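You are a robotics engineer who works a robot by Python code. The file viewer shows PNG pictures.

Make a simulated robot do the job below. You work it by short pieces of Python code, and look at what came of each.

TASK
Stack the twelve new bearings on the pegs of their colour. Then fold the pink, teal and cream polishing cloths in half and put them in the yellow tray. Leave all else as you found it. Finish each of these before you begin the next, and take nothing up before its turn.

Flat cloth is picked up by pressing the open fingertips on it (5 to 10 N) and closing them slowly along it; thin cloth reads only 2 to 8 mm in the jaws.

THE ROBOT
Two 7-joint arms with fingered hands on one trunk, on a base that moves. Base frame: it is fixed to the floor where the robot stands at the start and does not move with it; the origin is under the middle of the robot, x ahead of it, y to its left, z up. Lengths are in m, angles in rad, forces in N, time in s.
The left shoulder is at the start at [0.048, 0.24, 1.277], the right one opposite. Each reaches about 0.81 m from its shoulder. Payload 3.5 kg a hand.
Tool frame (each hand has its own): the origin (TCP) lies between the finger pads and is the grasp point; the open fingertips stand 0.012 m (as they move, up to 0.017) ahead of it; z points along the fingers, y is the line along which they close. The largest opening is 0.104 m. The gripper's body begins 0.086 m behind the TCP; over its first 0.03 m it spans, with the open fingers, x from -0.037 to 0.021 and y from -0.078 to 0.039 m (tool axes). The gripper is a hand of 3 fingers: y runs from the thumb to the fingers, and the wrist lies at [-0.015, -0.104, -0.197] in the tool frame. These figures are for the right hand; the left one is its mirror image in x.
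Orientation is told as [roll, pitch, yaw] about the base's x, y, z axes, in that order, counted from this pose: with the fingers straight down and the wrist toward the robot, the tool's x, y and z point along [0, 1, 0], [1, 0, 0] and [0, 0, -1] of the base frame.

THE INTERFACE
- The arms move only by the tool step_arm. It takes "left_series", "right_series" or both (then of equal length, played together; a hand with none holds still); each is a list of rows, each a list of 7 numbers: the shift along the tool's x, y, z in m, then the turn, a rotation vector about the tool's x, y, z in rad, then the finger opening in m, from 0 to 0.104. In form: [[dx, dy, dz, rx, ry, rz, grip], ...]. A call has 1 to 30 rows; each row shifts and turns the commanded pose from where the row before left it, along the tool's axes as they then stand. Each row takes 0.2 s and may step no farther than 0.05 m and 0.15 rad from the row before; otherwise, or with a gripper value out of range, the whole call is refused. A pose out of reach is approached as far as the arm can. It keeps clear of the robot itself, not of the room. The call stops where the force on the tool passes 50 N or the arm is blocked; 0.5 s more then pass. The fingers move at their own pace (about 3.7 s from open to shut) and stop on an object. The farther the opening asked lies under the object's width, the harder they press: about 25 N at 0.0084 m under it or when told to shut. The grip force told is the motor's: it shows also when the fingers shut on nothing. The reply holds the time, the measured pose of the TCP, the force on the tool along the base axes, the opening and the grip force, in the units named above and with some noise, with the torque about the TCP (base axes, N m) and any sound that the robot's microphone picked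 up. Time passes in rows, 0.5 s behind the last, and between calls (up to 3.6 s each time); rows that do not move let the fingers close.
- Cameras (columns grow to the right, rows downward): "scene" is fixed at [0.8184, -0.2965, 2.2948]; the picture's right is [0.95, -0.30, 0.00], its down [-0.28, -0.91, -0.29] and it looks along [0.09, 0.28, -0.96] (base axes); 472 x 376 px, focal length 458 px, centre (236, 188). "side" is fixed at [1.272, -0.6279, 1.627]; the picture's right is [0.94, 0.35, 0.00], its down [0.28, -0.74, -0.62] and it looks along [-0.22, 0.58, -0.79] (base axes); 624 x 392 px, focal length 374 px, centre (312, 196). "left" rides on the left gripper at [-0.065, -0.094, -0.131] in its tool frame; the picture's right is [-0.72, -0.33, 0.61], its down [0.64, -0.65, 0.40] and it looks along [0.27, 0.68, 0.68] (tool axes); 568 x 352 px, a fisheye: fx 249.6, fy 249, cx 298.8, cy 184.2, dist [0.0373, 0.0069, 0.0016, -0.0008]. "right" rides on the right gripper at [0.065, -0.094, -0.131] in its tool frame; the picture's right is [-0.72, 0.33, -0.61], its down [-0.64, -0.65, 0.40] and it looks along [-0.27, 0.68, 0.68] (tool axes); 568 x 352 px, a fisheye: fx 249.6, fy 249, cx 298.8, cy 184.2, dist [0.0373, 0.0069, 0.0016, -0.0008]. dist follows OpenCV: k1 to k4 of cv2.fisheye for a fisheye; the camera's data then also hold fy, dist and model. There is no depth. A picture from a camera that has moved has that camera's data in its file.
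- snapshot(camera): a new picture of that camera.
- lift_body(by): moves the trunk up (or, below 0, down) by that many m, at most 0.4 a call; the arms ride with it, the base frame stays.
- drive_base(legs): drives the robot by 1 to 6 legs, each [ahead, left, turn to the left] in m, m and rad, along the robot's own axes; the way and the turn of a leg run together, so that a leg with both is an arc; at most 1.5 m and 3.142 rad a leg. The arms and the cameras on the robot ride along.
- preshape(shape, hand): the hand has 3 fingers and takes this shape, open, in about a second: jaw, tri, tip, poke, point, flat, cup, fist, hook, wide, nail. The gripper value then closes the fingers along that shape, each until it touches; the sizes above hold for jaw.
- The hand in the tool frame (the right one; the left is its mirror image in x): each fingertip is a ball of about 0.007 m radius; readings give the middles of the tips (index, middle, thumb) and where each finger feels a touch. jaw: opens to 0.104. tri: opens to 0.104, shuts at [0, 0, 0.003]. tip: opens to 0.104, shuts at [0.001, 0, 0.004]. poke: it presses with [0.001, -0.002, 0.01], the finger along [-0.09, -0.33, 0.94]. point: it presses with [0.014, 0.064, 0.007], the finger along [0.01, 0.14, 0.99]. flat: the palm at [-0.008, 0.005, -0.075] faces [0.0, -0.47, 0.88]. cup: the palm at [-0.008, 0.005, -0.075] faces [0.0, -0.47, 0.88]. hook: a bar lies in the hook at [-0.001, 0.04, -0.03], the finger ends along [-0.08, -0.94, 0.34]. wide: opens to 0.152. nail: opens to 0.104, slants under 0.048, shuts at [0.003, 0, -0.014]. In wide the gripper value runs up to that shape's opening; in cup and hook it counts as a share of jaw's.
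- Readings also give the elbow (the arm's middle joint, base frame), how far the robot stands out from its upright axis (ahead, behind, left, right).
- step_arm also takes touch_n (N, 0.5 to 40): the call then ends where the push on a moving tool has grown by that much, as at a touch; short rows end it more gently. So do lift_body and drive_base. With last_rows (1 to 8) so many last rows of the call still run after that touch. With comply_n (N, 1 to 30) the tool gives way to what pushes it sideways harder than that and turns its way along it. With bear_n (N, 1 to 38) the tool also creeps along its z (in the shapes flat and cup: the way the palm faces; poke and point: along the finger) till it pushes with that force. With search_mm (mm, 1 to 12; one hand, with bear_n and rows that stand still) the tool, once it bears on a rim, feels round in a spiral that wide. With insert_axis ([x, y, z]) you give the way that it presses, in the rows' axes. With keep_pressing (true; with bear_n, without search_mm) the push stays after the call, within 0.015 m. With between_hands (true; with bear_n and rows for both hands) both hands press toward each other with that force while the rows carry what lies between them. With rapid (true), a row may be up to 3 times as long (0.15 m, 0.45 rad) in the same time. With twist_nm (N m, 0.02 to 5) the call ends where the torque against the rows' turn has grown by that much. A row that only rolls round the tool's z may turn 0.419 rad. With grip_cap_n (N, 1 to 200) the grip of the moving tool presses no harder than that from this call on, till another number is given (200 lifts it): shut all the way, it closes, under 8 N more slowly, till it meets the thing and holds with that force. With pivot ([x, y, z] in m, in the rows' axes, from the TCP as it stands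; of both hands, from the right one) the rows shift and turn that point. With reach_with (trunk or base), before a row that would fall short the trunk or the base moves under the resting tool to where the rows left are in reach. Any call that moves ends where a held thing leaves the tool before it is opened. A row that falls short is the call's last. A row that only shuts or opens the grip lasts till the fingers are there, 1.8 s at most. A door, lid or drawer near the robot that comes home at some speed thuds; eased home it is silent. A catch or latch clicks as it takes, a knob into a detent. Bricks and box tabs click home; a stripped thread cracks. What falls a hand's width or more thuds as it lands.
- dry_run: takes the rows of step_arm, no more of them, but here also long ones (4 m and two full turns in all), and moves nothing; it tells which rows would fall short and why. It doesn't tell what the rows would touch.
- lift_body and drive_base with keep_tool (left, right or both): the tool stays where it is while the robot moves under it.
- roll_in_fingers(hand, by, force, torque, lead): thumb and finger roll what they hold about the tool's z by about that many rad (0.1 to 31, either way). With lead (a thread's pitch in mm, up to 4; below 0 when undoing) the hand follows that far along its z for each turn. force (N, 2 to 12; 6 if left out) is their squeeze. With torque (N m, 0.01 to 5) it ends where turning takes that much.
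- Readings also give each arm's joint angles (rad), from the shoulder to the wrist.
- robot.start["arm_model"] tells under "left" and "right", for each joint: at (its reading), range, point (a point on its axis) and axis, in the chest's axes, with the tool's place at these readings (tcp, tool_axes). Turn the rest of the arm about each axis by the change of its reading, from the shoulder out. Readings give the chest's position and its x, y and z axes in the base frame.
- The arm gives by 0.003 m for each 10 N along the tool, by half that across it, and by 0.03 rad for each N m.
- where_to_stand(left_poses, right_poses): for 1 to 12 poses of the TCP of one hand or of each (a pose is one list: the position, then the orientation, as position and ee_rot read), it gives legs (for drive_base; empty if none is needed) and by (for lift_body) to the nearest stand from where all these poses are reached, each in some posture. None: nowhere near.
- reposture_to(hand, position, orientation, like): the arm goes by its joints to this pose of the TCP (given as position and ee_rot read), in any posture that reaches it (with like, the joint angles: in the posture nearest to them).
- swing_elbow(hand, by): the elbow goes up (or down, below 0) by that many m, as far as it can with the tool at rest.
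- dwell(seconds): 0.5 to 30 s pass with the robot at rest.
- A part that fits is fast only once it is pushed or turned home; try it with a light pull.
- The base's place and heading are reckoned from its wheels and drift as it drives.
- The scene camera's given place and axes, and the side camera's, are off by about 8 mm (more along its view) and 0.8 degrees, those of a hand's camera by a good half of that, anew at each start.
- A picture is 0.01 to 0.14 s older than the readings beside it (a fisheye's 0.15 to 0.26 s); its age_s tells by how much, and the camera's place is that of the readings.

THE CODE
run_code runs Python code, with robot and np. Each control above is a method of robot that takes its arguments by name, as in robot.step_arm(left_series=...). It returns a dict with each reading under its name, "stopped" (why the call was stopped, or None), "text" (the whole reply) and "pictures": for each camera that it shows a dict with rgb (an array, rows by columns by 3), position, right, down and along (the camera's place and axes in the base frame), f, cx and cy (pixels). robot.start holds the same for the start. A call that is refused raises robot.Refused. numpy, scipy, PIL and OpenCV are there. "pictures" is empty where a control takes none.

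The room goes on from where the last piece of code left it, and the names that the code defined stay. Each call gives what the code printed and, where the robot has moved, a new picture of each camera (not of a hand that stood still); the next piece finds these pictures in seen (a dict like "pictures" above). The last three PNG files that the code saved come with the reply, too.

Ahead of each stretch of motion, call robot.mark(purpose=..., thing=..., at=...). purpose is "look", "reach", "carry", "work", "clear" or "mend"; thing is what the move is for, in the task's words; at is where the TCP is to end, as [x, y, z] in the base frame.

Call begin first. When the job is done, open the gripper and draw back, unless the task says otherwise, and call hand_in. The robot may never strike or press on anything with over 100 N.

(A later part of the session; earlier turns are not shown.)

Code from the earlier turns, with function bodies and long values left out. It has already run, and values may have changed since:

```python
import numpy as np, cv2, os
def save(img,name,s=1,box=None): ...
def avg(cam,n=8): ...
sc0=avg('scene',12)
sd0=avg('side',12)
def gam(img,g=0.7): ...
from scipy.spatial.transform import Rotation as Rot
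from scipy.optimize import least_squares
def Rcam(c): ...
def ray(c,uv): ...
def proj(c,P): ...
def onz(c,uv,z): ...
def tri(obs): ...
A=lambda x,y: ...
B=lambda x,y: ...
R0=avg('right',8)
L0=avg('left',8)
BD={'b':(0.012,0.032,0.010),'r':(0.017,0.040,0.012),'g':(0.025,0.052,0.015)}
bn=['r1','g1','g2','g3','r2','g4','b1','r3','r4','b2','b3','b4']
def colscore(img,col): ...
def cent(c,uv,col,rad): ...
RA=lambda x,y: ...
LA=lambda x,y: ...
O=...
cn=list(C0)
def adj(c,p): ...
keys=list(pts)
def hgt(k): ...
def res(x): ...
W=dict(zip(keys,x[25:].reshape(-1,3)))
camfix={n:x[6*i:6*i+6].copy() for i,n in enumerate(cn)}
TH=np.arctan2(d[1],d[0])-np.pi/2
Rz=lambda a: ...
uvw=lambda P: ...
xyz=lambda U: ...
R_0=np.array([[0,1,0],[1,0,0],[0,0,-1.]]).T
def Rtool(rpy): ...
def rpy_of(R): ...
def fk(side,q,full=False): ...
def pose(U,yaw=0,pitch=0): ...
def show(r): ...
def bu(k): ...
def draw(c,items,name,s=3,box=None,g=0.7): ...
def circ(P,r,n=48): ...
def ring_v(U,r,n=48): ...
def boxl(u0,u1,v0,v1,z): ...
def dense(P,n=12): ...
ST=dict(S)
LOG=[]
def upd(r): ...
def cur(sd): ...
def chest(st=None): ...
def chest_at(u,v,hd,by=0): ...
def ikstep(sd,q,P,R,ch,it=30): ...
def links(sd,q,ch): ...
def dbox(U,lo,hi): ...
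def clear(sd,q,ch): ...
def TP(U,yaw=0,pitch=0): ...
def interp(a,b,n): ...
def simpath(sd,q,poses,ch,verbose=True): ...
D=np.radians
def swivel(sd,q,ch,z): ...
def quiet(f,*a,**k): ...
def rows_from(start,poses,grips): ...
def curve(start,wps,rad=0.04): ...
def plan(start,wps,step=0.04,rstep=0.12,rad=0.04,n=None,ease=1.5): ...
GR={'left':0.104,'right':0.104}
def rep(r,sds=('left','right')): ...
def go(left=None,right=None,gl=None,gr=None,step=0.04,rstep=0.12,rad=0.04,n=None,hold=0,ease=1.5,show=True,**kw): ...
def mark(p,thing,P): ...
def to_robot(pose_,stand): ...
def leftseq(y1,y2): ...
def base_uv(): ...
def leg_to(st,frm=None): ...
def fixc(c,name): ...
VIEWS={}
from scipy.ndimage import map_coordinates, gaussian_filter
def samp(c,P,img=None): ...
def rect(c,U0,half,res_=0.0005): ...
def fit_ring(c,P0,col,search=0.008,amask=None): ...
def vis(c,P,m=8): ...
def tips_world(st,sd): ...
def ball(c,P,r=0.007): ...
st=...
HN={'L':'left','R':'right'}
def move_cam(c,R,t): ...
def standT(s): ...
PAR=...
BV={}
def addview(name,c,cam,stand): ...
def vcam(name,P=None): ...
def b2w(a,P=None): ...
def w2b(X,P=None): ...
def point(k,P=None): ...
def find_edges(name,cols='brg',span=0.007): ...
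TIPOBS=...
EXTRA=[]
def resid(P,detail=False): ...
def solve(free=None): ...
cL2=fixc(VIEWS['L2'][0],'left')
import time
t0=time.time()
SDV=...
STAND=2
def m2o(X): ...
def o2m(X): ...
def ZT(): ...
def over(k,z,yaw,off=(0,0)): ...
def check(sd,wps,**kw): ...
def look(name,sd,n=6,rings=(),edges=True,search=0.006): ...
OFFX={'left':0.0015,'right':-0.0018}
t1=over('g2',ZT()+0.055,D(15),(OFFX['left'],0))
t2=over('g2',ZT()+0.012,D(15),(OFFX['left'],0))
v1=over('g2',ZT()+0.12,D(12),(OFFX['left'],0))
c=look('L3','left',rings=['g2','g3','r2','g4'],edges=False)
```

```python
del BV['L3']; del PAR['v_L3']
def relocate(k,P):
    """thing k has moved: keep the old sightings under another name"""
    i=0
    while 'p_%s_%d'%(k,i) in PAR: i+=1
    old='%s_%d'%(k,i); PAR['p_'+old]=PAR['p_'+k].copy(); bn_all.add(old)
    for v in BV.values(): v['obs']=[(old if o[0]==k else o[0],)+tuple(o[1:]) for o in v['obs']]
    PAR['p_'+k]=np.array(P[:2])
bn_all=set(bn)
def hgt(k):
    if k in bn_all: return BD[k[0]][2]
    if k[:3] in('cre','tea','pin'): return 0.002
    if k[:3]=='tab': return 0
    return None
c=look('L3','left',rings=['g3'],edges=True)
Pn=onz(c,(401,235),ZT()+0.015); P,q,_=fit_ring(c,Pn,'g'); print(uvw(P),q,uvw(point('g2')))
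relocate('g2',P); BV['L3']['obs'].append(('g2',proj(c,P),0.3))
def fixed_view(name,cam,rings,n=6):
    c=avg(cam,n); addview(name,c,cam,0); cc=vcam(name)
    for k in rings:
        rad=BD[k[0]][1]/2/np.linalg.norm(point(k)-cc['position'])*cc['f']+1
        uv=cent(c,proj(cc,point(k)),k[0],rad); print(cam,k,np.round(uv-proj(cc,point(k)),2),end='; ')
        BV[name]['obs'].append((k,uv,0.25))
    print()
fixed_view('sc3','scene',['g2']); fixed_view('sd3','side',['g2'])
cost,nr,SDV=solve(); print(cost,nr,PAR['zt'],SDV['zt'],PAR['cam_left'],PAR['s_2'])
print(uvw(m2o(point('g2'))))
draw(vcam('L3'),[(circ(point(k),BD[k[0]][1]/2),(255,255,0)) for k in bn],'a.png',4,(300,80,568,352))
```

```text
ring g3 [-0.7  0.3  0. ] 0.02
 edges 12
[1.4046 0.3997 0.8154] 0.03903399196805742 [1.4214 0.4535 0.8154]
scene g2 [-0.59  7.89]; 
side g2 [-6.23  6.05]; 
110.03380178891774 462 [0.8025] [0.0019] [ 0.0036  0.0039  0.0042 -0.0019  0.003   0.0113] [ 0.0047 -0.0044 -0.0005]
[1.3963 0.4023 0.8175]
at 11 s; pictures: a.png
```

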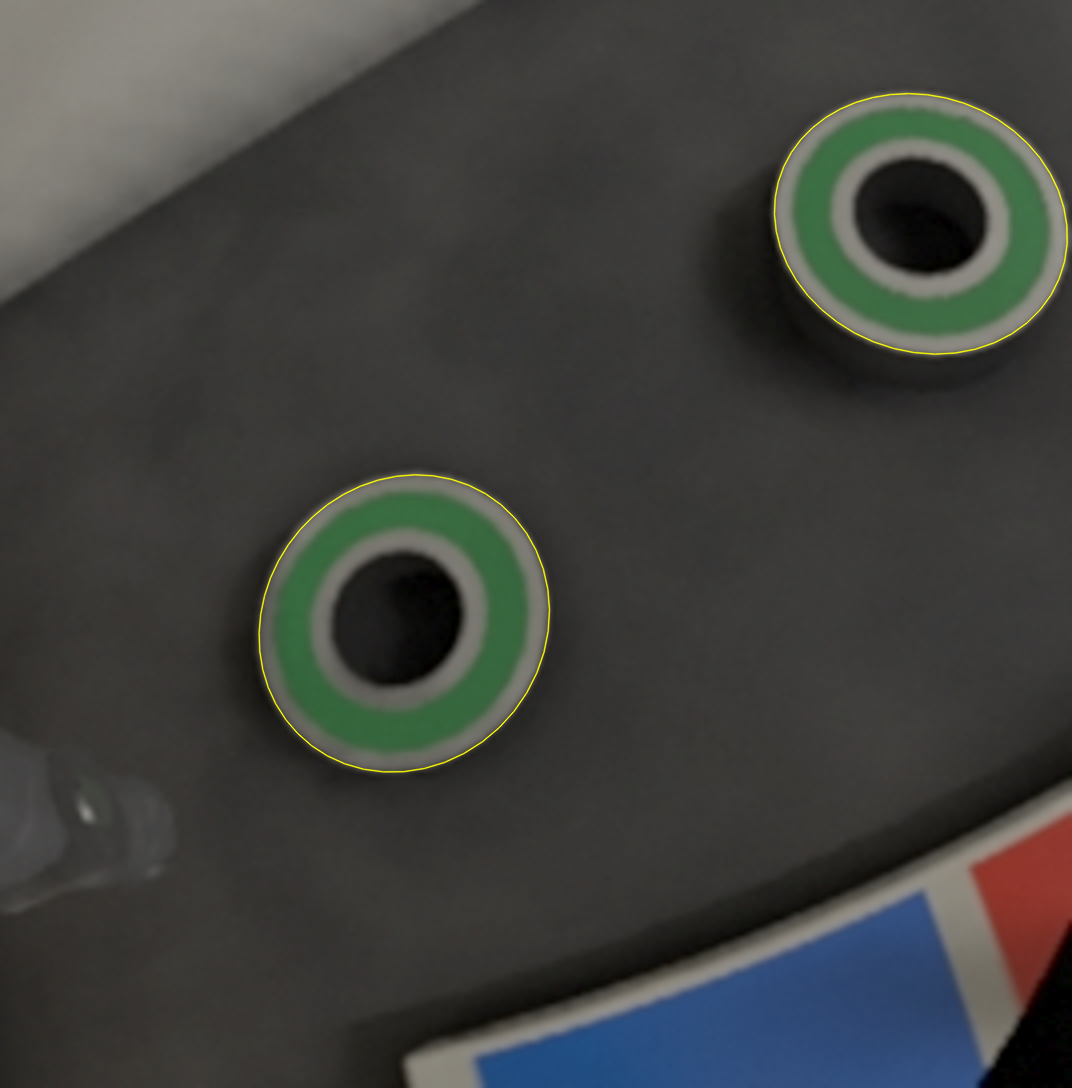

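```python
for n in('sc3','sd3'): del BV[n]
r=upd(robot.dwell(seconds=0.5)); print(r['clock'])
for cam in('scene','side'):
    c=avg(cam,2); cc=adj(c,PAR['cam_'+cam]); uv=cent(c,proj(cc,xyz([1.40,0.37,0.817])),'g',10); print(cam,uvw(onz(cc,uv,ZT()+0.015)),c['age_s'])
c=look('L4','left',rings=['g3'],edges=True)
draw(c,[(circ(point(k),BD[k[0]][1]/2),(255,255,0)) for k in bn],'a.png',2)
```

```text
11.7
scene [1.3944 0.3706 0.8175] 0.031
side [1.3933 0.3696 0.8175] 0.045
 ring g3 [-0.1  0.1  0. ] 0.02
 edges 10
at 12 s; pictures: scene, side, a.png
```

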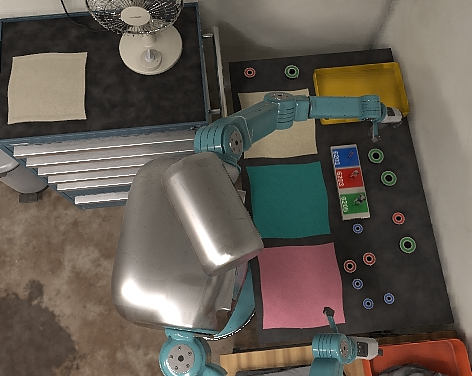

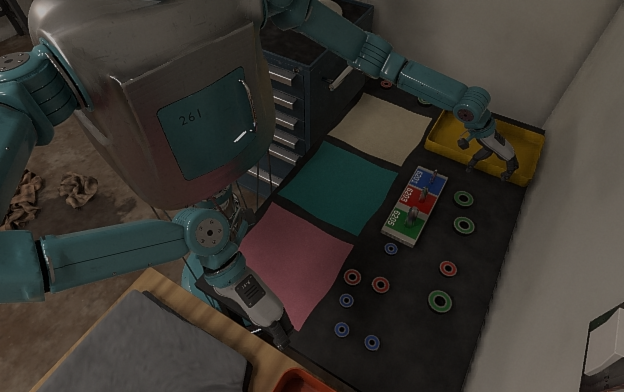

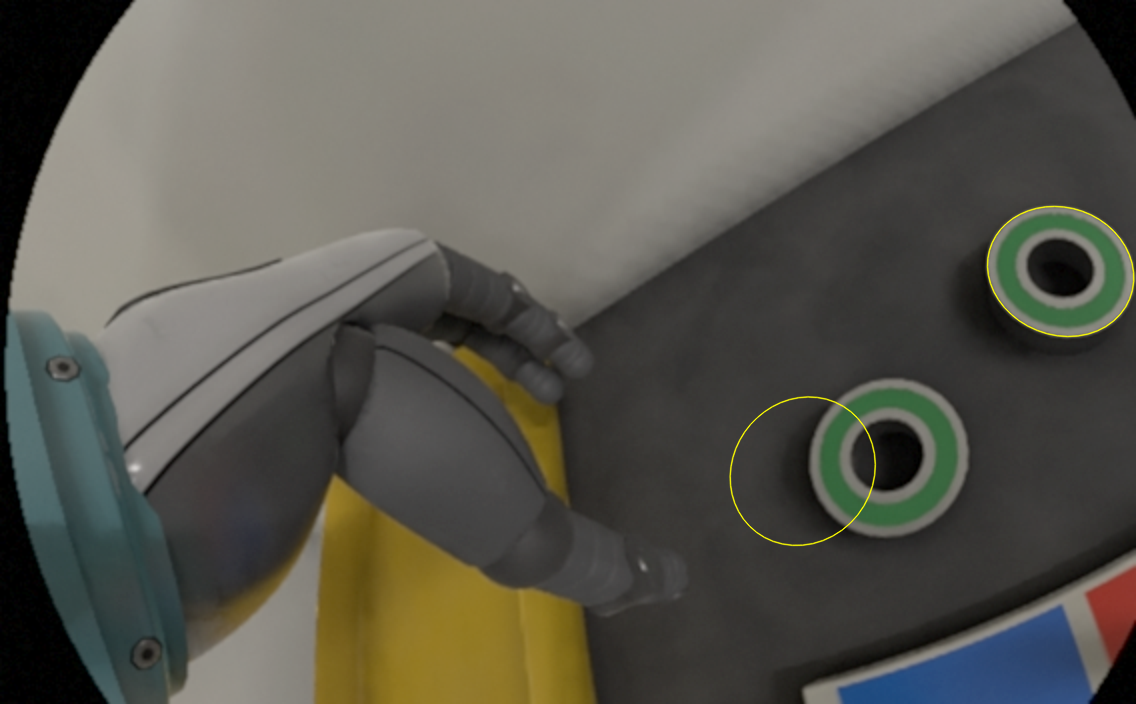

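```python
del BV['L3']; del PAR['v_L3']
c=vcam('L4'); P,q,_=fit_ring(c,xyz([1.394,0.370,ZT()+0.015]),'g'); print(uvw(P),q)
PAR['p_g2']=P[:2].copy(); BV['L4']['obs'].append(('g2',proj(c,P),0.3))
fixed_view('sc3','scene',['g2']); fixed_view('sd3','side',['g2'])
cost,nr,SDV=solve(); print(cost,nr,PAR['zt'],SDV['zt'],PAR['cam_left'],PAR['s_2'])
YW=D(22)
t1=over('g2',ZT()+0.055,YW,(OFFX['left'],0)); t2=over('g2',ZT()+0.019,YW,(OFFX['left'],0))
check('left',[t1,t2])
mark('reach','green bearing',t2[0]-[0,0,0.007])
r=go(left=[t1,t2],gl=0.068,rad=0.02,step=0.025,hold=1)
c=look('L5','left',rings=['g2','g3'],edges=True)
print(r['left_fingertips'])
draw(c,[(circ(point(k),BD[k[0]][1]/2),(255,255,0)) for k in bn],'a.png',3,(150,50,568,352))
```

```text
[1.3933 0.3699 0.8175] 0.020300730476067154
scene g2 [ 0.28 -0.21]; 
side g2 [-0.01  0.07]; 
32.55481500552905 460 [0.8018] [0.0019] [ 0.0034  0.0038  0.0046 -0.0023  0.0034  0.0117] [ 0.0049 -0.0042 -0.0014]
check left 5 rows; err 0.0001 {'cab': 0.144, 'fan': 0.279, 'wall': 0.074, 'tab': 0.063} elbow [1.02 0.41 1.06] [ 0.52  0.63 -0.38  1.2   0.25 -1.01  0.83]
t 13.3 stopped: None {"left joints allow a turn about the tool's z of": [1.222, -1.047]}
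  left uvz [1.3895 0.3727 0.8207] rpy [ 0.1  0.  21.9] F [0.3, 0.1, 0.7] w 0.0669 gf 0.1 elb [1.017 0.408 1.061] q [0.515, 0.618, -0.368, 1.199, 0.241, -1.012, 0.82]
 ring g2 [-3.7 -5.   0. ] 0.08
 ring g3 [-4.2 -0.6  0. ] 0.03
 edges 18
[[-0.0057, 0.0415, 0.004], [0.0107, 0.0414, 0.0043], [0.0002, -0.0419, 0.0032]]
at 13 s; pictures: scene, left, side, a.png
```

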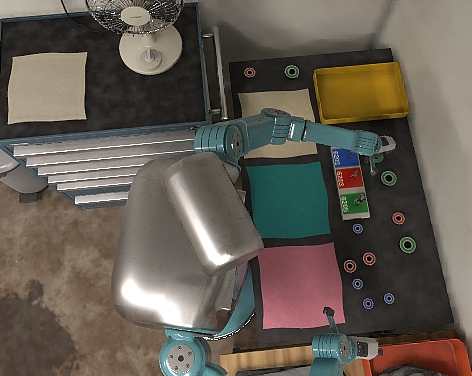

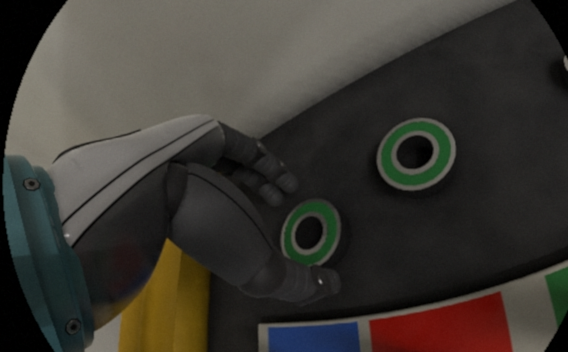

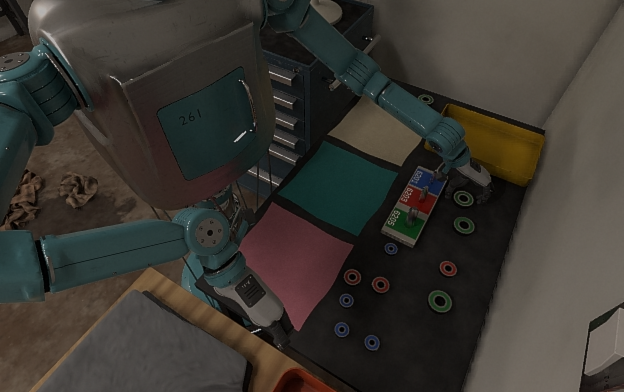

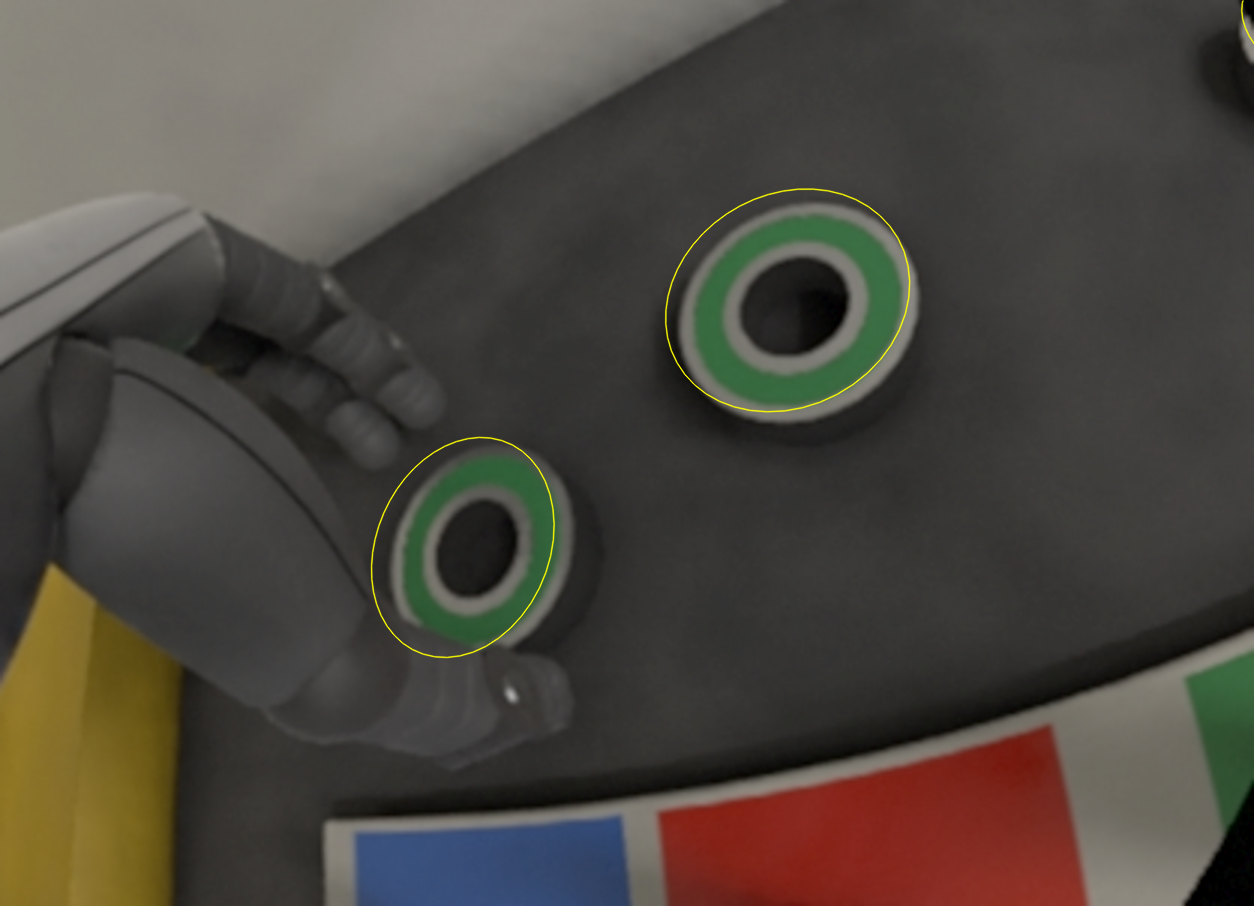

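```python
del BV['L5']; del PAR['v_L5']
c=look('L5','left',rings=['g2','g3'],edges=True); print(VIEWS['L5'][0]['age_s'],VIEWS['L5'][0]['position'],seen['left']['position'],seen['left']['age_s'])
s_=dict(seen['left']); s_['f32']=s_['rgb'].astype(float); cc=move_cam(adj(s_,PAR['cam_left']),*standT(PAR['s_2']))
for k in('g2','g3'): print(k,fit_ring(cc,point(k),'g')[0]-point(k))
```

```text
ring g2 [-3.7 -5.   0. ] 0.08
 ring g3 [-4.2 -0.6  0. ] 0.03
 edges 18
0.24 [1.3554 0.028  0.9518] [1.3554 0.028  0.9518] 0.24
g2 [-0.0037 -0.005   0.    ]
g3 [-0.0042 -0.0006  0.    ]
at 13 s; pictures: none, as the robot has not moved
```

```python
prev=VIEWS['L4'][1]; s0=(np.array(prev['left_position']),Rtool(prev['left_ee_rot']))
ps=plan(s0,[t1,t2],0.025,0.12,0.02); print(len(ps)); print(np.array([uvw(p[0]) for p in ps]))
print([l.get('clock') for l in LOG])
def view_offset(name):
    v=BV[name]; c0=vcam(name)
    def f(x):
        c=dict(c0); c['position']=c0['position']+x; r=[(proj(c,point(o[0]))-o[1]) for o in v['obs']]
        E=v['edges']
        if len(E):
            Bp=w2b(onz(c,E[:,3:5],PAR['board'][3])); i=E[:,0].astype(int)
            r.append(1e3*np.where(E[:,1]==0,Bp[:,0]-E[:,2]*PAR['patch'][0],Bp[:,1]-PAR['patch'][2+i]-E[:,2]*PAR['patch'][1]))
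        return np.concatenate(r)
    s=least_squares(f,np.zeros(3),x_scale=1e-3); return uvw(s.x)*1e3,np.sqrt(np.mean(s.fun**2))
print(view_offset('L5'),view_offset('L4'))
```

```text
7
[[1.4123 0.4494 0.856 ]
 [1.4063 0.4297 0.8562]
 [1.4003 0.41   0.8564]
 [1.3943 0.3904 0.8566]
 [1.3893 0.3739 0.8481]
 [1.3888 0.3723 0.8277]
 [1.3888 0.3723 0.8208]]
[1.8, 3.2, 6.7, 8.6, 10.9, 11.7, 13.3]
(array([-0.3757,  0.9079,  6.7216]), np.float64(0.11338155724536547)) (array([ 0.026 , -0.002 , -0.0764]), np.float64(0.03750501324290982))
at 13 s; pictures: none, as the robot has not moved
```

```python
del BV['L5']; del PAR['v_L5']
r=upd(robot.step_arm(left_series=[[0,0,0.003,0,0,0,0.068]]+[[0,0,0.0013,0,0,0,0.068]]*8,touch_n=3)); rep(r,['left']); print(r['text'])
```

```text
t 15.6 stopped: stopped in row 9 (left hand): the force on the tool changed by as much as was asked; the commanded pose now lies on the row's line, as far along as the tool got {'left_touch': [None, [0.0073, 0.0403, 0.0121], None], "left joints allow a turn about the tool's z of": [1.222, -1.047], 'stopped in row 9 (left hand)': "the force on the tool changed by as much as was asked; the commanded pose now lies on the row's line, as far along as the tool got"}
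  left uvz [1.3894 0.373  0.8116] rpy [ 0.1 -0.1 21.9] F [-0.5, -0.1, 0.8] w 0.0669 gf 0.2 elb [1.018 0.405 1.059] q [0.517, 0.606, -0.372, 1.164, 0.23, -0.983, 0.82]
clock: 15.6
left_position: [1.4344, 0.1097, 0.8116]
left_ee_rot: [0.002, -0.002, 0.197]
left_force: [-0.5, -0.1, 0.8]
left_wrist_torque: [0.03, -0.03, 0.01]
left_grip_width: 0.0669
left_gripper_force: 0.2
left_shape: jaw
left_fingertips: [[-0.0057, 0.0415, 0.004], [0.0107, 0.0414, 0.0043], [0.0002, -0.0419, 0.0032]]
left_touch: [-, [0.0073, 0.0403, 0.0121], -]
left_joint angles: [0.517, 0.606, -0.372, 1.164, 0.23, -0.983, 0.82]
left_elbow: [1.075, 0.21, 1.059]
right_position: [1.1104, -0.432, 0.9747]
right_ee_rot: [0.0, 0.0, -0.412]
right_force: [0.0, 0.2, -0.1]
right_wrist_torque: [-0.03, -0.02, -0.02]
right_grip_width: 0.0593
right_gripper_force: 0.0
right_shape: jaw
right_fingertips: [[0.0057, 0.037, 0.0049], [-0.0114, 0.0364, 0.0044], [-0.0001, -0.038, 0.003]]
right_joint angles: [1.758, 0.744, -2.084, 2.098, -2.443, 1.119, -1.463]
right_elbow: [0.84, -0.594, 1.289]
left joints allow a turn about the tool's z of: [1.222, -1.047]
trunk travel left (down, up): [-0.373, 0.381]
robot x, y, heading: [0.7482, -0.0898, -0.411]
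stands out: [0.61, 0.24, 0.51, 0.5]
chest position: [0.7733, -0.0992, 1.2788]
chest axes: [[0.9134, -0.3997, -0.0764], [0.4009, 0.9161, 0.0001], [0.07, -0.0307, 0.9971]]
stopped in row 9 (left hand): the force on the tool changed by as much as was asked; the commanded pose now lies on the row's line, as far along as the tool got
at 16 s; pictures: scene, left, side
```

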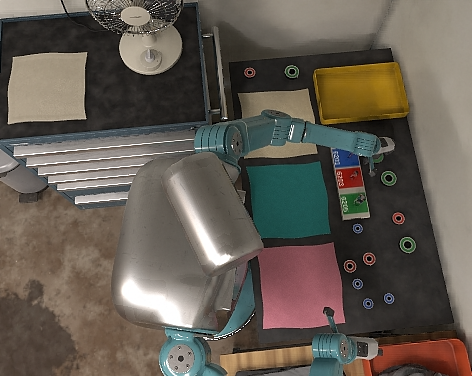

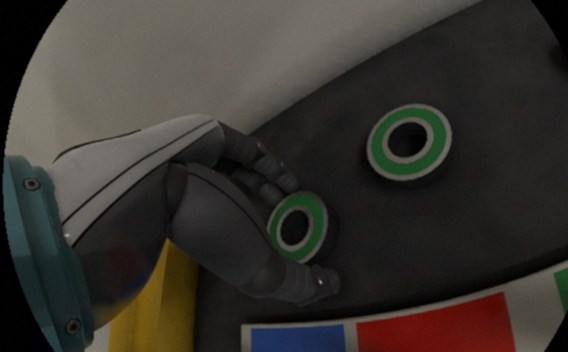

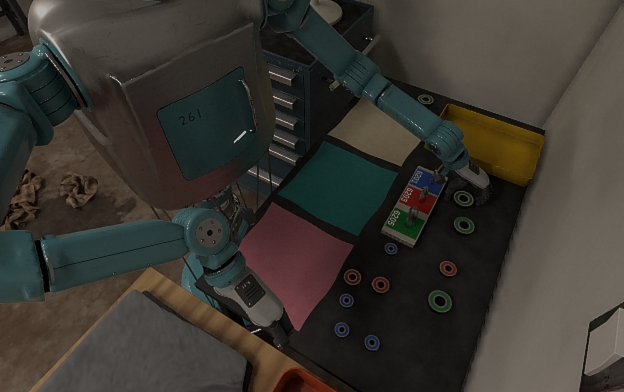

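```python
EXTRA.append(lambda P:(P['zt'][0]-0.7997)/0.0005)
c=look('L5','left',rings=['g2','g3'],edges=True); print(view_offset('L5'))
cost,nr,SDV=solve(); print(cost,nr,PAR['zt'],PAR['cam_left'],SDV['cam_left'],PAR['s_2'],PAR['board'],PAR['pegz'],PAR['pegu'])
P,R=cur('left'); print('bearing in tool',R.T@(m2o(point('g2'))-P))
mark('reach','green bearing',P+[0,0,0.0012])
r=upd(robot.step_arm(left_series=[[0,0,-0.0012,0,0,0,0.062],[0,0,0,0,0,0,0.04],[0,0,0,0,0,0,0.04],[0,0,0,0,0,0,0.04]],grip_cap_n=16)); GR['left']=0.04; rep(r,['left']); print(r['left_fingertips'])
```

```text
ring g2 [-0.4 -0.6  0. ] 0.15
 ring g3 [-0.4 -0.2  0. ] 0.03
 edges 19
(array([0.2282, 0.3442, 0.2651]), np.float64(0.07571608378636617))
33.56400580984367 488 [0.7999] [ 0.0035  0.0038  0.0061 -0.0029  0.0036  0.0118] [0.0007 0.0006 0.0009 0.0018 0.0018 0.0017] [ 0.0062 -0.0042 -0.002 ] [1.2911 0.2906 0.0011 0.8183] [0.8702 0.8794 0.8909] [0.0104]
bearing in tool [ 0.0013  0.0003 -0.0033]
t 17.9 stopped: None {'left_mean force': [0.39, -0.38, 0.33], 'left_touch': [[-0.0041, 0.0235, 0.0044], [0.0096, 0.0243, 0.0042], [0.0005, -0.026, 0.0028]], 'right_mean force': [0.06, 0.24, -0.12], "left joints allow a turn about the tool's z of": [1.222, -1.047]}
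  left uvz [1.3888 0.3731 0.8122] rpy [ 0.1 -0.1 21.9] F [0.6, -0.6, 0.8] w 0.0429 gf 9.6 elb [1.016 0.406 1.059] q [0.513, 0.607, -0.37, 1.173, 0.23, -0.986, 0.822]
[[-0.0061, 0.0279, 0.0045], [0.0111, 0.0292, 0.0036], [-0.0001, -0.0307, 0.0034]]
at 18 s; pictures: scene, left, side
```

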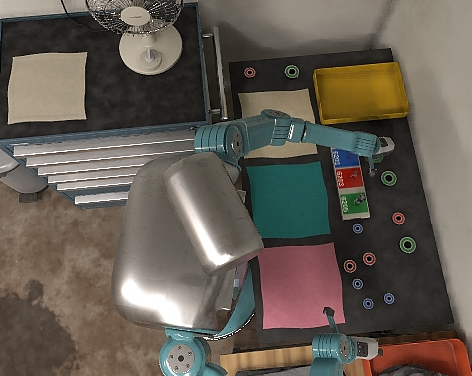

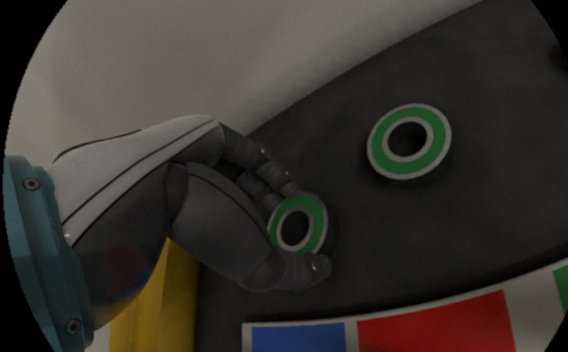

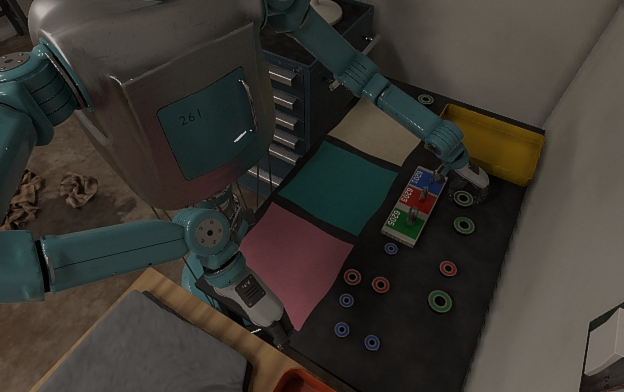

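```python
def band(c,P,col):
    d,Dm,h=BD[col]; rr=np.arange(d/2-0.002,Dm/2+0.003,0.0001); aa=np.linspace(0,2*np.pi,60,endpoint=False)
    X=P+np.stack([rr[:,None]*np.cos(aa),rr[:,None]*np.sin(aa),0*rr[:,None]*aa],-1)
    v=np.median(samp(c,X,colscore(c['f32'],col)),1); l=np.median(samp(c,X,c['f32'].mean(-1)),1); g=np.gradient(gaussian_filter(v,2)); gl=np.gradient(gaussian_filter(l,2))
    return rr[np.argmax(g)],rr[np.argmin(g)],rr[np.argmax(gl[:45])],rr[-55+np.argmin(gl[-55:])]
print('band g',band(vcam('L5'),point('g3'),'g'),band(vcam('L4'),point('g2'),'g'))
print('band r',band(vcam('R2'),point('r4'),'r'),'b',band(vcam('R2'),point('b2'),'b'))
HOLD={'z':0.8122-ZT()}   # TCP height over the bearing's underside
def peg_pose(col,zbot,yaw,off):
    return over('peg'+col,zbot+HOLD['z'],yaw,off)
P,R=cur('left'); up=(P+[0,0,0.115],R)
hv=peg_pose('g',PAR['pegz'][2]+0.02,D(8),(0.0013,-0.001))
check('left',[up,hv])
mark('carry','green bearing',hv[0])
r=go(left=[up,hv],gl=0.03,rad=0.05,step=0.035,ease=2); print(r['left_fingertips'],r.get('left_touch'))
c=look('L6','left',rings=['g3','r2','g4','b1']); print(view_offset('L6'))
draw(c,[(point('peg'+k),(255,255,0)) for k in 'brg'],'a.png',5,(230,140,480,352))
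```

```text
band g (np.float64(0.015999999999999966), np.float64(0.022899999999999927), np.float64(0.01219999999999999), np.float64(0.026299999999999907)) (np.float64(0.015999999999999966), np.float64(0.022999999999999923), np.float64(0.011999999999999992), np.float64(0.026199999999999904))
band r (np.float64(0.011300000000000013), np.float64(0.01730000000000003), np.float64(0.008000000000000004), np.float64(0.020100000000000035)) b (np.float64(0.008800000000000013), np.float64(0.013400000000000025), np.float64(0.005600000000000004), np.float64(0.01610000000000003))
check left 9 rows; err 0.0002 {'cab': 0.126, 'fan': 0.271, 'wall': 0.098, 'tab': 0.067} elbow [1.   0.4  1.05] [ 0.44  0.6  -0.48  1.93  0.2  -1.54  0.92]
t 20.5 stopped: None {'left_touch': [[-0.0048, 0.0236, 0.0039], [0.0102, 0.0236, 0.0038], [0.001, -0.0259, 0.0029]], "left joints allow a turn about the tool's z of": [3.665, -2.967]}
  left uvz [1.2961 0.2111 0.924 ] rpy [0.1 0.2 8.2] F [0.5, 0.5, -1.5] w 0.0414 gf 15.9 elb [1.001 0.401 1.046] q [0.445, 0.588, -0.48, 1.925, 0.201, -1.545, 0.911]
[[-0.0061, 0.0279, 0.0045], [0.0113, 0.027, 0.0041], [-0.0001, -0.0307, 0.0034]] [[-0.0048, 0.0236, 0.0039], [0.0102, 0.0236, 0.0038], [0.001, -0.0259, 0.0029]]
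 ring g3 [23.7 -4.5  0. ] 2.35
 ring r2 [-5.4 -4.4  0. ] 0.03
 ring g4 [-6. -4.  0.] 0.03
 ring b1 [-5.2 -3.7  0. ] 0.02
 edges 28
(array([ 3.8971,  4.5058, -0.1872]), np.float64(0.3871650092379239))
at 21 s; pictures: scene, left, side, a.png
```

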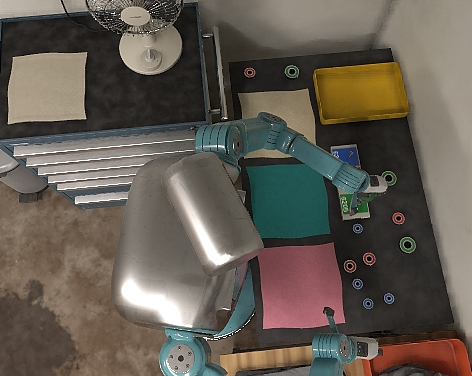

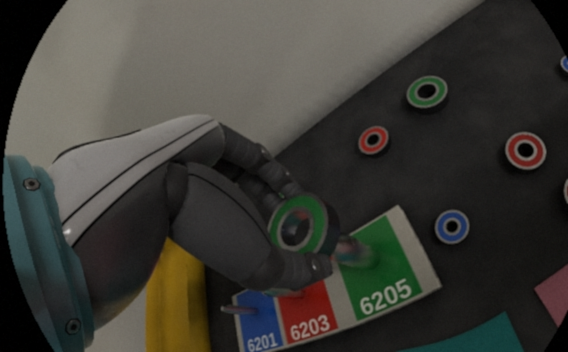

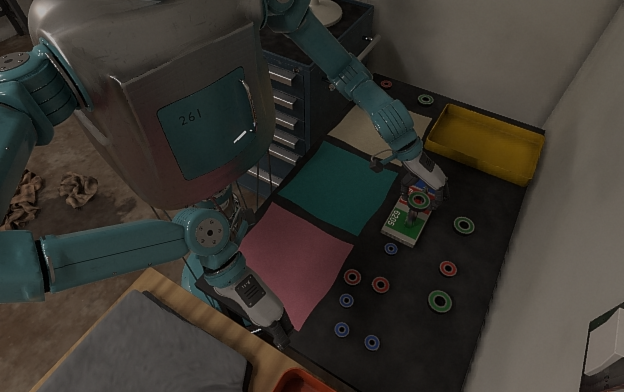

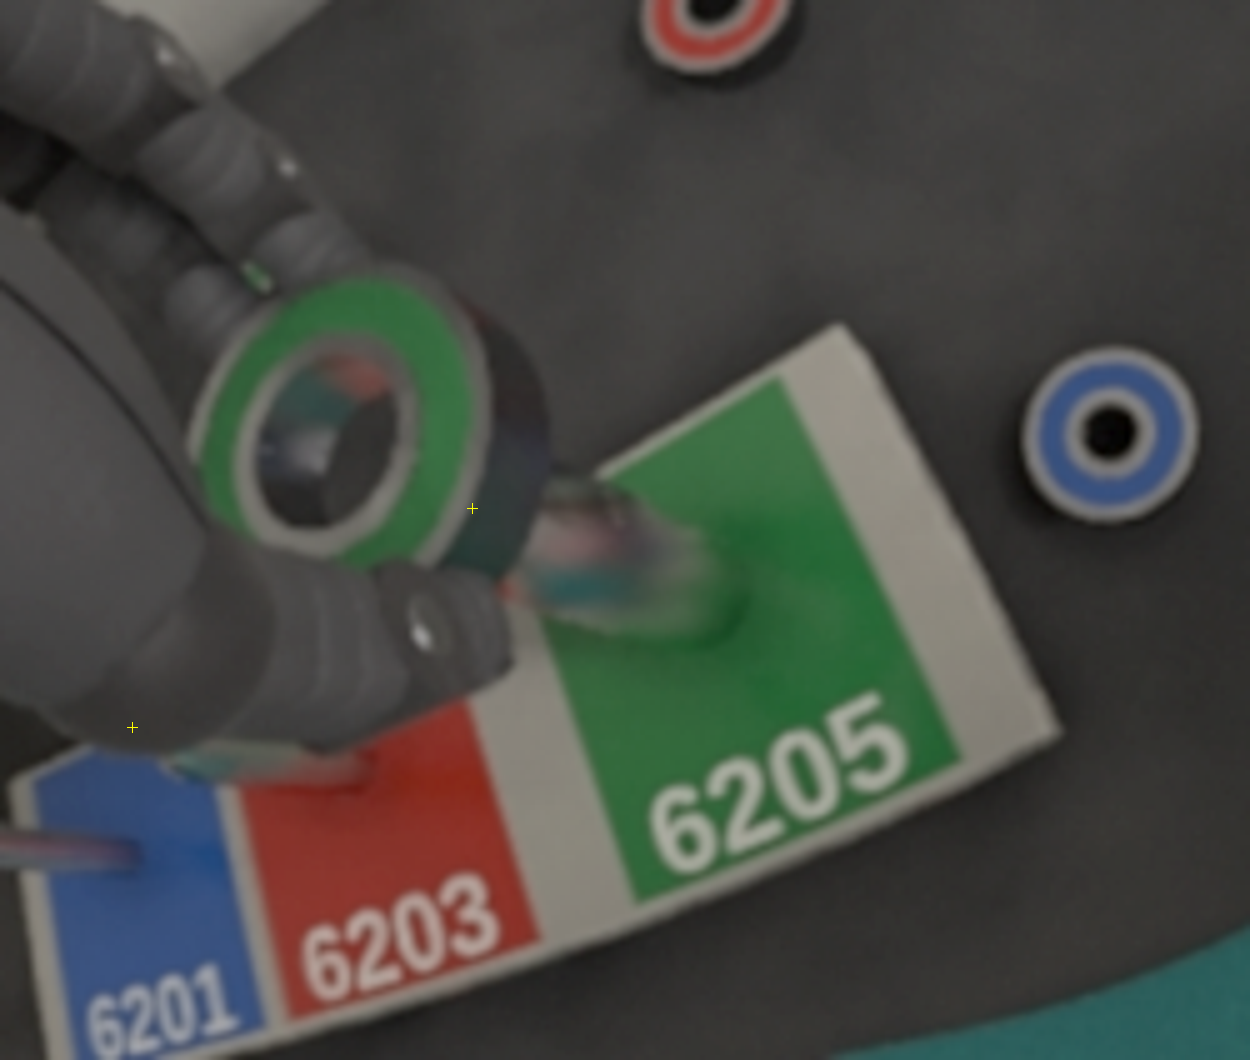

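```python
del BV['L6']; del PAR['v_L6']
BAND={'g':(0.016,0.023),'r':(0.0114,0.0173),'b':(0.0088,0.0134)}
def toolcam(sd,c=None,st=None):
    c=c or avg(sd,4); st=st or ST; P=np.array(st[sd+'_position']);R=Rtool(st[sd+'_ee_rot'])
    m=1 if sd=='right' else -1
    q=dict(c); q['position']=NOM[sd][0]; q['right'],q['down'],q['along']=NOM[sd][1].T
    return adj(q,PAR['cam_'+sd])
NOM={}
for sd in('left','right'):
    ps=[];Rs=[]
    for n,(c,st) in VIEWS.items():
        if n[0]==sd[0].upper():
            P=np.array(st[sd+'_position']);R=Rtool(st[sd+'_ee_rot']); ps.append(R.T@(c['position']-P)); Rs.append(R.T@Rcam(c))
    NOM[sd]=(np.mean(ps,0),Rot.from_matrix(Rs).mean().as_matrix()); print(sd,NOM[sd][0],np.std(ps,0))
def held(sd,col,c=None,zfix=None,pic=None):
    c=toolcam(sd,c); sc=colscore(c['f32'],col); zt=HOLD['z']-BD[col][2] if zfix is None else zfix
    x=np.array([OFFX[sd],0,zt,0,0]); r0,r1=BAND[col]; aa=np.linspace(0,2*np.pi,72,endpoint=False)
    def ringpts(x,r,a):
        return x[:3]+np.stack([r*np.cos(a),r*np.sin(a),0*r*a],-1)@Rot.from_rotvec([x[3],x[4],0]).as_matrix().T
    best=max((samp(c,ringpts(x+[dx,dy,0,0,0],(r0+r1)/2,aa),sc).mean(),dx,dy) for dx in np.arange(-.006,.0061,.001) for dy in np.arange(-.006,.0061,.001)); x[:2]+=best[1:]
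    for it in range(3):
        E=[]; t=np.arange(-0.0022,0.00221,0.0001); hi=np.percentile(samp(c,ringpts(x,(r0+r1)/2,aa),sc),70)
        for a in aa:
            pair=[]
            for r_,sg in((r0,-1),(r1,1)):
                X=ringpts(x,r_+sg*t,a+0*t); v=samp(c,X,sc); g=-np.gradient(gaussian_filter(v,1.5)); j=np.argmax(g)
                if j<6 or j>len(t)-7 or v[:j].max()<0.55*hi: continue
                w=np.clip(g[j-6:j+7]-0.4*g[j],0,None); jj=j+(w*np.arange(-6,7)).sum()/w.sum()
                pair.append((r_,*proj(c,X[0]+(X[-1]-X[0])*jj/(len(t)-1))))
            if len(pair)==2: E+=pair
        E=np.array(E); dr=ray(c,E[:,1:])
        def f(x):
            Rr=Rot.from_rotvec([x[3],x[4],0]).as_matrix(); n=Rr[:,2]; X=c['position']+dr*(((x[:3]-c['position'])@n)/(dr@n))[:,None]
            return np.r_[(np.linalg.norm(X-x[:3],axis=1)-E[:,0])/0.0002,(x[2]-zt)/0.0002,x[3:]/0.03]
        s=least_squares(f,x,loss='soft_l1',x_scale=[1e-3]*3+[0.02]*2); x=s.x
    print(' held',col,'at',np.round(x[:3]*1e3,1),'tilt',np.round(np.degrees(x[3:]),1),'n',len(E),'rms mm',round(float(np.sqrt(np.mean(s.fun[:-3]**2))*0.2),2))
    if pic: draw(c,[(ringpts(x,r_,np.linspace(0,6.29,50)),(255,255,0)) for r_ in(r0,r1)],pic,6,(230,170,370,300))
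    return x
x=held('left','g',pic='b.png')
off=x[:2]+np.array([x[4],-x[3]])*BD['g'][2]/2
hv=peg_pose('g',PAR['pegz'][2]+0.004,D(8),off)
mark('carry','green bearing',hv[0])
r=go(left=[hv],n=2,hold=2)
c=look('L6','left',rings=['r2','g4','b1','r3']); print(view_offset('L6'))
```

```text
left [-0.0641 -0.0936 -0.1314] [0.0001 0.0001 0.0001]
right [ 0.0642 -0.0938 -0.1307] [0.0001 0.     0.    ]
 held g at [ 1.9 -0.2 -2.7] tilt [ 0.6 -0.8] n 98 rms mm 0.3
t 21.5 stopped: None {'left_mean force': [0.31, -0.03, -1.23], 'left_touch': [[-0.0048, 0.0236, 0.0041], [0.0099, 0.0249, 0.0043], [0.0012, -0.0262, 0.0033]], 'right_mean force': [0.06, 0.3, -0.12], "left joints allow a turn about the tool's z of": [3.665, -2.793]}
  left uvz [1.2959 0.2118 0.9068] rpy [-0.1  0.1  7.8] F [0.0, -0.1, -1.3] w 0.0414 gf 16.2 elb [0.994 0.402 1.042] q [0.417, 0.585, -0.487, 1.895, 0.182, -1.487, 0.915]
 ring r2 [-1.   0.7  0. ] 0.04
 ring g4 [-0.7  1.   0. ] 0.04
 ring b1 [-0.7  0.2  0. ] 0.02
 ring r3 [-0.4  0.2  0. ] 0.02
 edges 43
(array([ 0.9697, -0.334 ,  0.5124]), np.float64(0.34662329119116464))
at 22 s; pictures: scene, left, side, b.png
```

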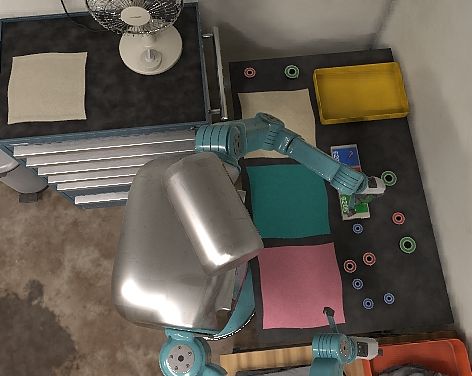

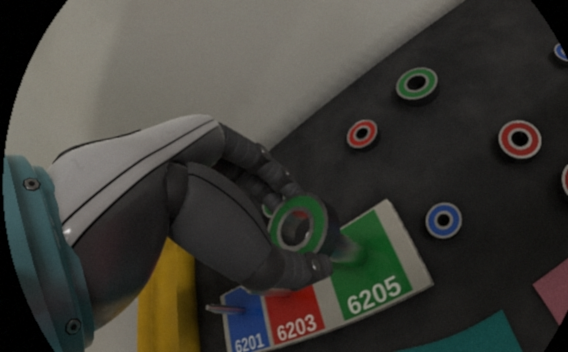

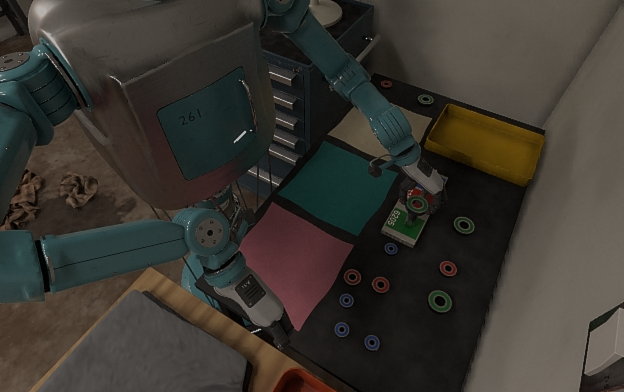

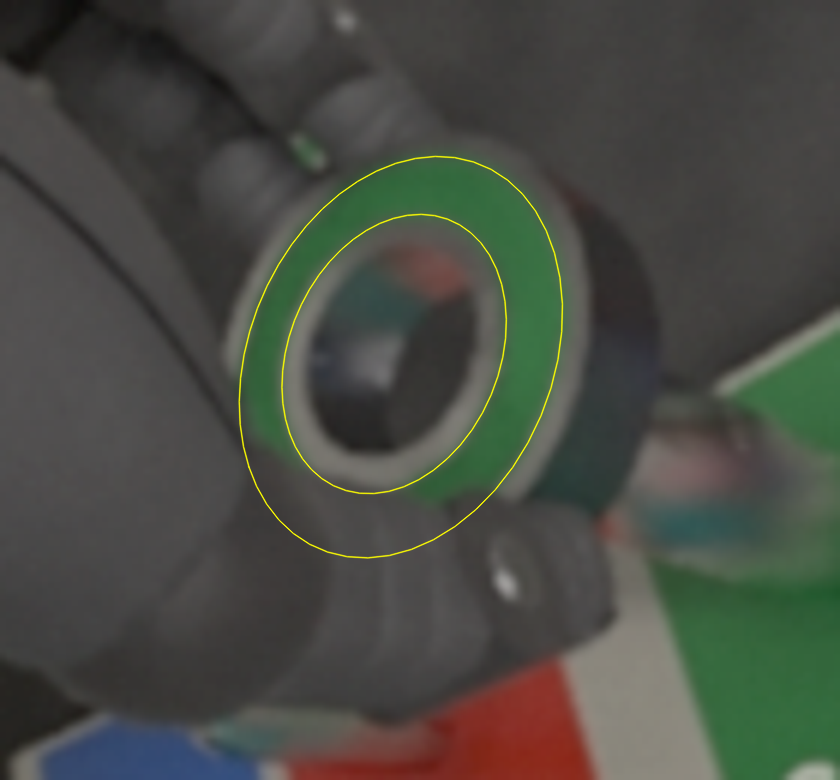

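```python
cost,nr,SDV=solve(); print(cost,nr,PAR['zt'],PAR['cam_left'],PAR['s_2'],PAR['board'],PAR['pegz'],PAR['pegu'],PAR['v_L6'])
def peg_in_tool(name,sd,col):
    c=vcam(name); q=Rcam(c).T@(point('peg'+col)-c['position']); t=toolcam(sd,VIEWS[name][0]); return t['position']+Rcam(t)@q
x=held('left','g',VIEWS['L6'][0]); pt=peg_in_tool('L6','left','g'); print('peg tip in tool',pt*1e3)
NST={'b':0,'r':0,'g':0}
def insert(sd,col,dxy,touch=7,extra=0.0005):
    P,R=cur(sd); zs=PAR['board'][3]+NST[col]*BD[col][2]+HOLD['z']-extra
    Rv=Rz(rpy_of(R)[2])@R_0; P1=P+R@np.r_[dxy,0]; P1[2]=P[2]-0.003; P2=np.r_[P1[:2],zs]
    n=int(np.ceil((P1[2]-zs-0.004)/0.005)); zz=list(np.linspace(P1[2],zs+0.004,n+1))+[zs+0.0015,zs]
    mark('carry',NAME[col],P2)
    r=upd(robot.step_arm(**{sd+'_series':rows_from((P,R),[(np.r_[P1[:2],z],Rv) for z in zz],[GR[sd]]*len(zz))},touch_n=touch)); rep(r,[sd])
    gap=cur(sd)[0][2]-zs-extra; print(' gap to seat mm',round(gap*1e3,1)); return r,gap
NAME={'b':'blue bearing','r':'red bearing','g':'green bearing'}
r,gap=insert('left','g',pt[:2]-x[:2])
```

```text
38.428709303873866 545 [0.7999] [ 0.0035  0.0039  0.0061 -0.002   0.0034  0.0126] [ 0.0064 -0.0047 -0.0023] [1.2913 0.2903 0.0003 0.8184] [0.8702 0.8794 0.8909] [0.0104] [ 0.     -0.0003  0.0001  0.002  -0.0004  0.0012]
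 held g at [ 1.9 -0.2 -2.8] tilt [ 0.6 -0.7] n 96 rms mm 0.24
peg tip in tool [ 1.7046 -1.6061 16.0443]
t 25.3 stopped: None {'left_touch': [[-0.005, 0.0239, 0.0039], [0.0093, 0.0242, 0.0038], [0.001, -0.027, 0.0034]], "left joints allow a turn about the tool's z of": [2.443, -2.094]}
  left uvz [1.2945 0.2108 0.8305] rpy [-0.1  0.   8. ] F [0.2, -0.3, -0.2] w 0.0414 gf 16.3 elb [0.976 0.393 1.028] q [0.347, 0.543, -0.546, 1.709, 0.084, -1.262, 0.963]
 gap to seat mm -0.2
at 25 s; pictures: scene, left, side
```

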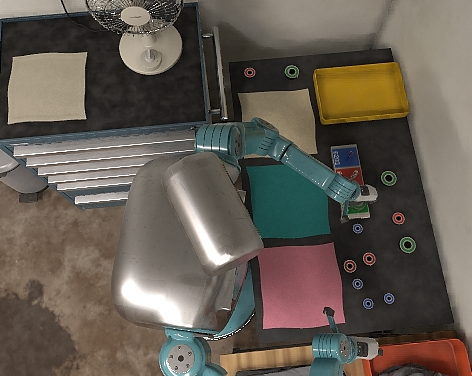

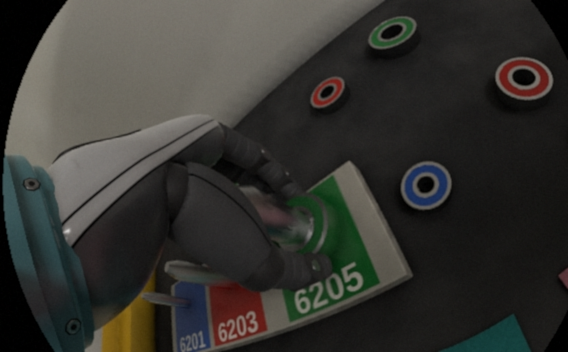

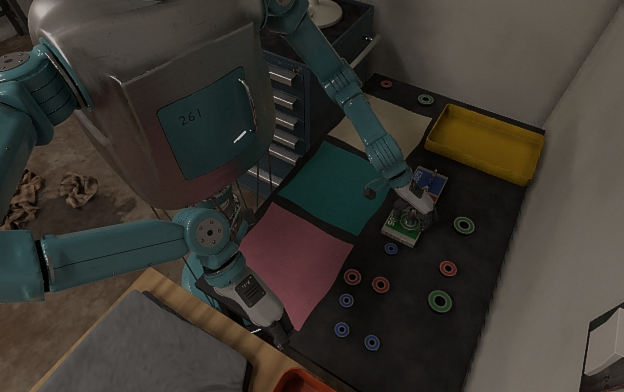

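```python
OPEN={'g':0.066,'r':0.052,'b':0.044}; SHUT={'g':0.03,'r':0.018,'b':0.01}
ONTAB=set(bn)-{'g2'}; NST['g']=1; VN=[10]
def vname(sd): VN[0]+=1; return sd[0].upper()+str(VN[0])
def drop_view(n): del BV[n]; PAR.pop('v_'+n,None)
def release_to(sd,col,wps,gnext,purpose,thing,hold=2,rad=0.04,step=0.04,ztop=None,other=None):
    """open, rise clear of the peg, flow on along wps"""
    P,R=cur(sd); zt=ztop or PAR['pegz'].max()+0.045; up=(np.r_[P[:2],max(zt,P[2]+0.03)],R)
    w,e=check(sd,[up]+wps)
    assert e<0.002 and min(w.values())>0.015,(w,e)
    mark('clear',NAME[col],P)
    r=upd(robot.step_arm(**{sd+'_series':[[0,0,0,0,0,0,OPEN[col]-0.004]]})); GR[sd]=OPEN[col]-0.004
    mark(purpose,thing,wps[-1][0])
    g=lambda i,n:(OPEN[col]-0.004 if i<3 else gnext)
    return go(**{sd:[up]+wps,'g'+sd[0]:g},rad=rad,step=step,hold=hold)
def hover(sd,k,yaw,dz=0.014): return over(k,ZT()+BD[k[0]][2]+0.012+dz,yaw,(OFFX[sd],0))
def high(sd,k,yaw,z=0.925): return over(k,z,yaw,(OFFX[sd],0))
def verify(sd,k):
    n=vname(sd); c=look(n,sd,n=3,rings=[k],edges=False); ok=len(BV[n]['obs'])==1
    X=onz(c,BV[n]['obs'][0][1],point(k)[2]) if ok else None; drop_view(n)
    ok=ok and np.linalg.norm(X-point(k))<0.004
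    print(' verify',k,ok); return ok,X
r=release_to('left','g',[high('left','g3',D(5),0.91),hover('left','g3',D(5))],OPEN['g'],'reach','green bearing',rad=0.035)
ok,X=verify('left','g3')
```

```text
check left 9 rows; err 0.0000 {'cab': 0.107, 'fan': 0.274, 'wall': 0.066, 'tab': 0.06} elbow [1.05 0.38 1.07] [ 0.66  0.54 -0.48  1.14  0.36 -0.97  0.57]
t 29.0 stopped: None {'left_mean force': [0.62, 0.05, 0.16], 'right_mean force': [0.01, 0.16, -0.12], "left joints allow a turn about the tool's z of": [1.047, -1.222]}
  left uvz [1.4175 0.2871 0.8419] rpy [-0.2 -0.2  5. ] F [0.6, 0.5, 0.4] w 0.0654 gf 0.1 elb [1.046 0.376 1.067] q [0.648, 0.527, -0.447, 1.148, 0.342, -0.974, 0.553]
 ring g3 [-0.2 -1.   0. ] 0.11
 verify g3 True
at 29 s; pictures: scene, left, side
```

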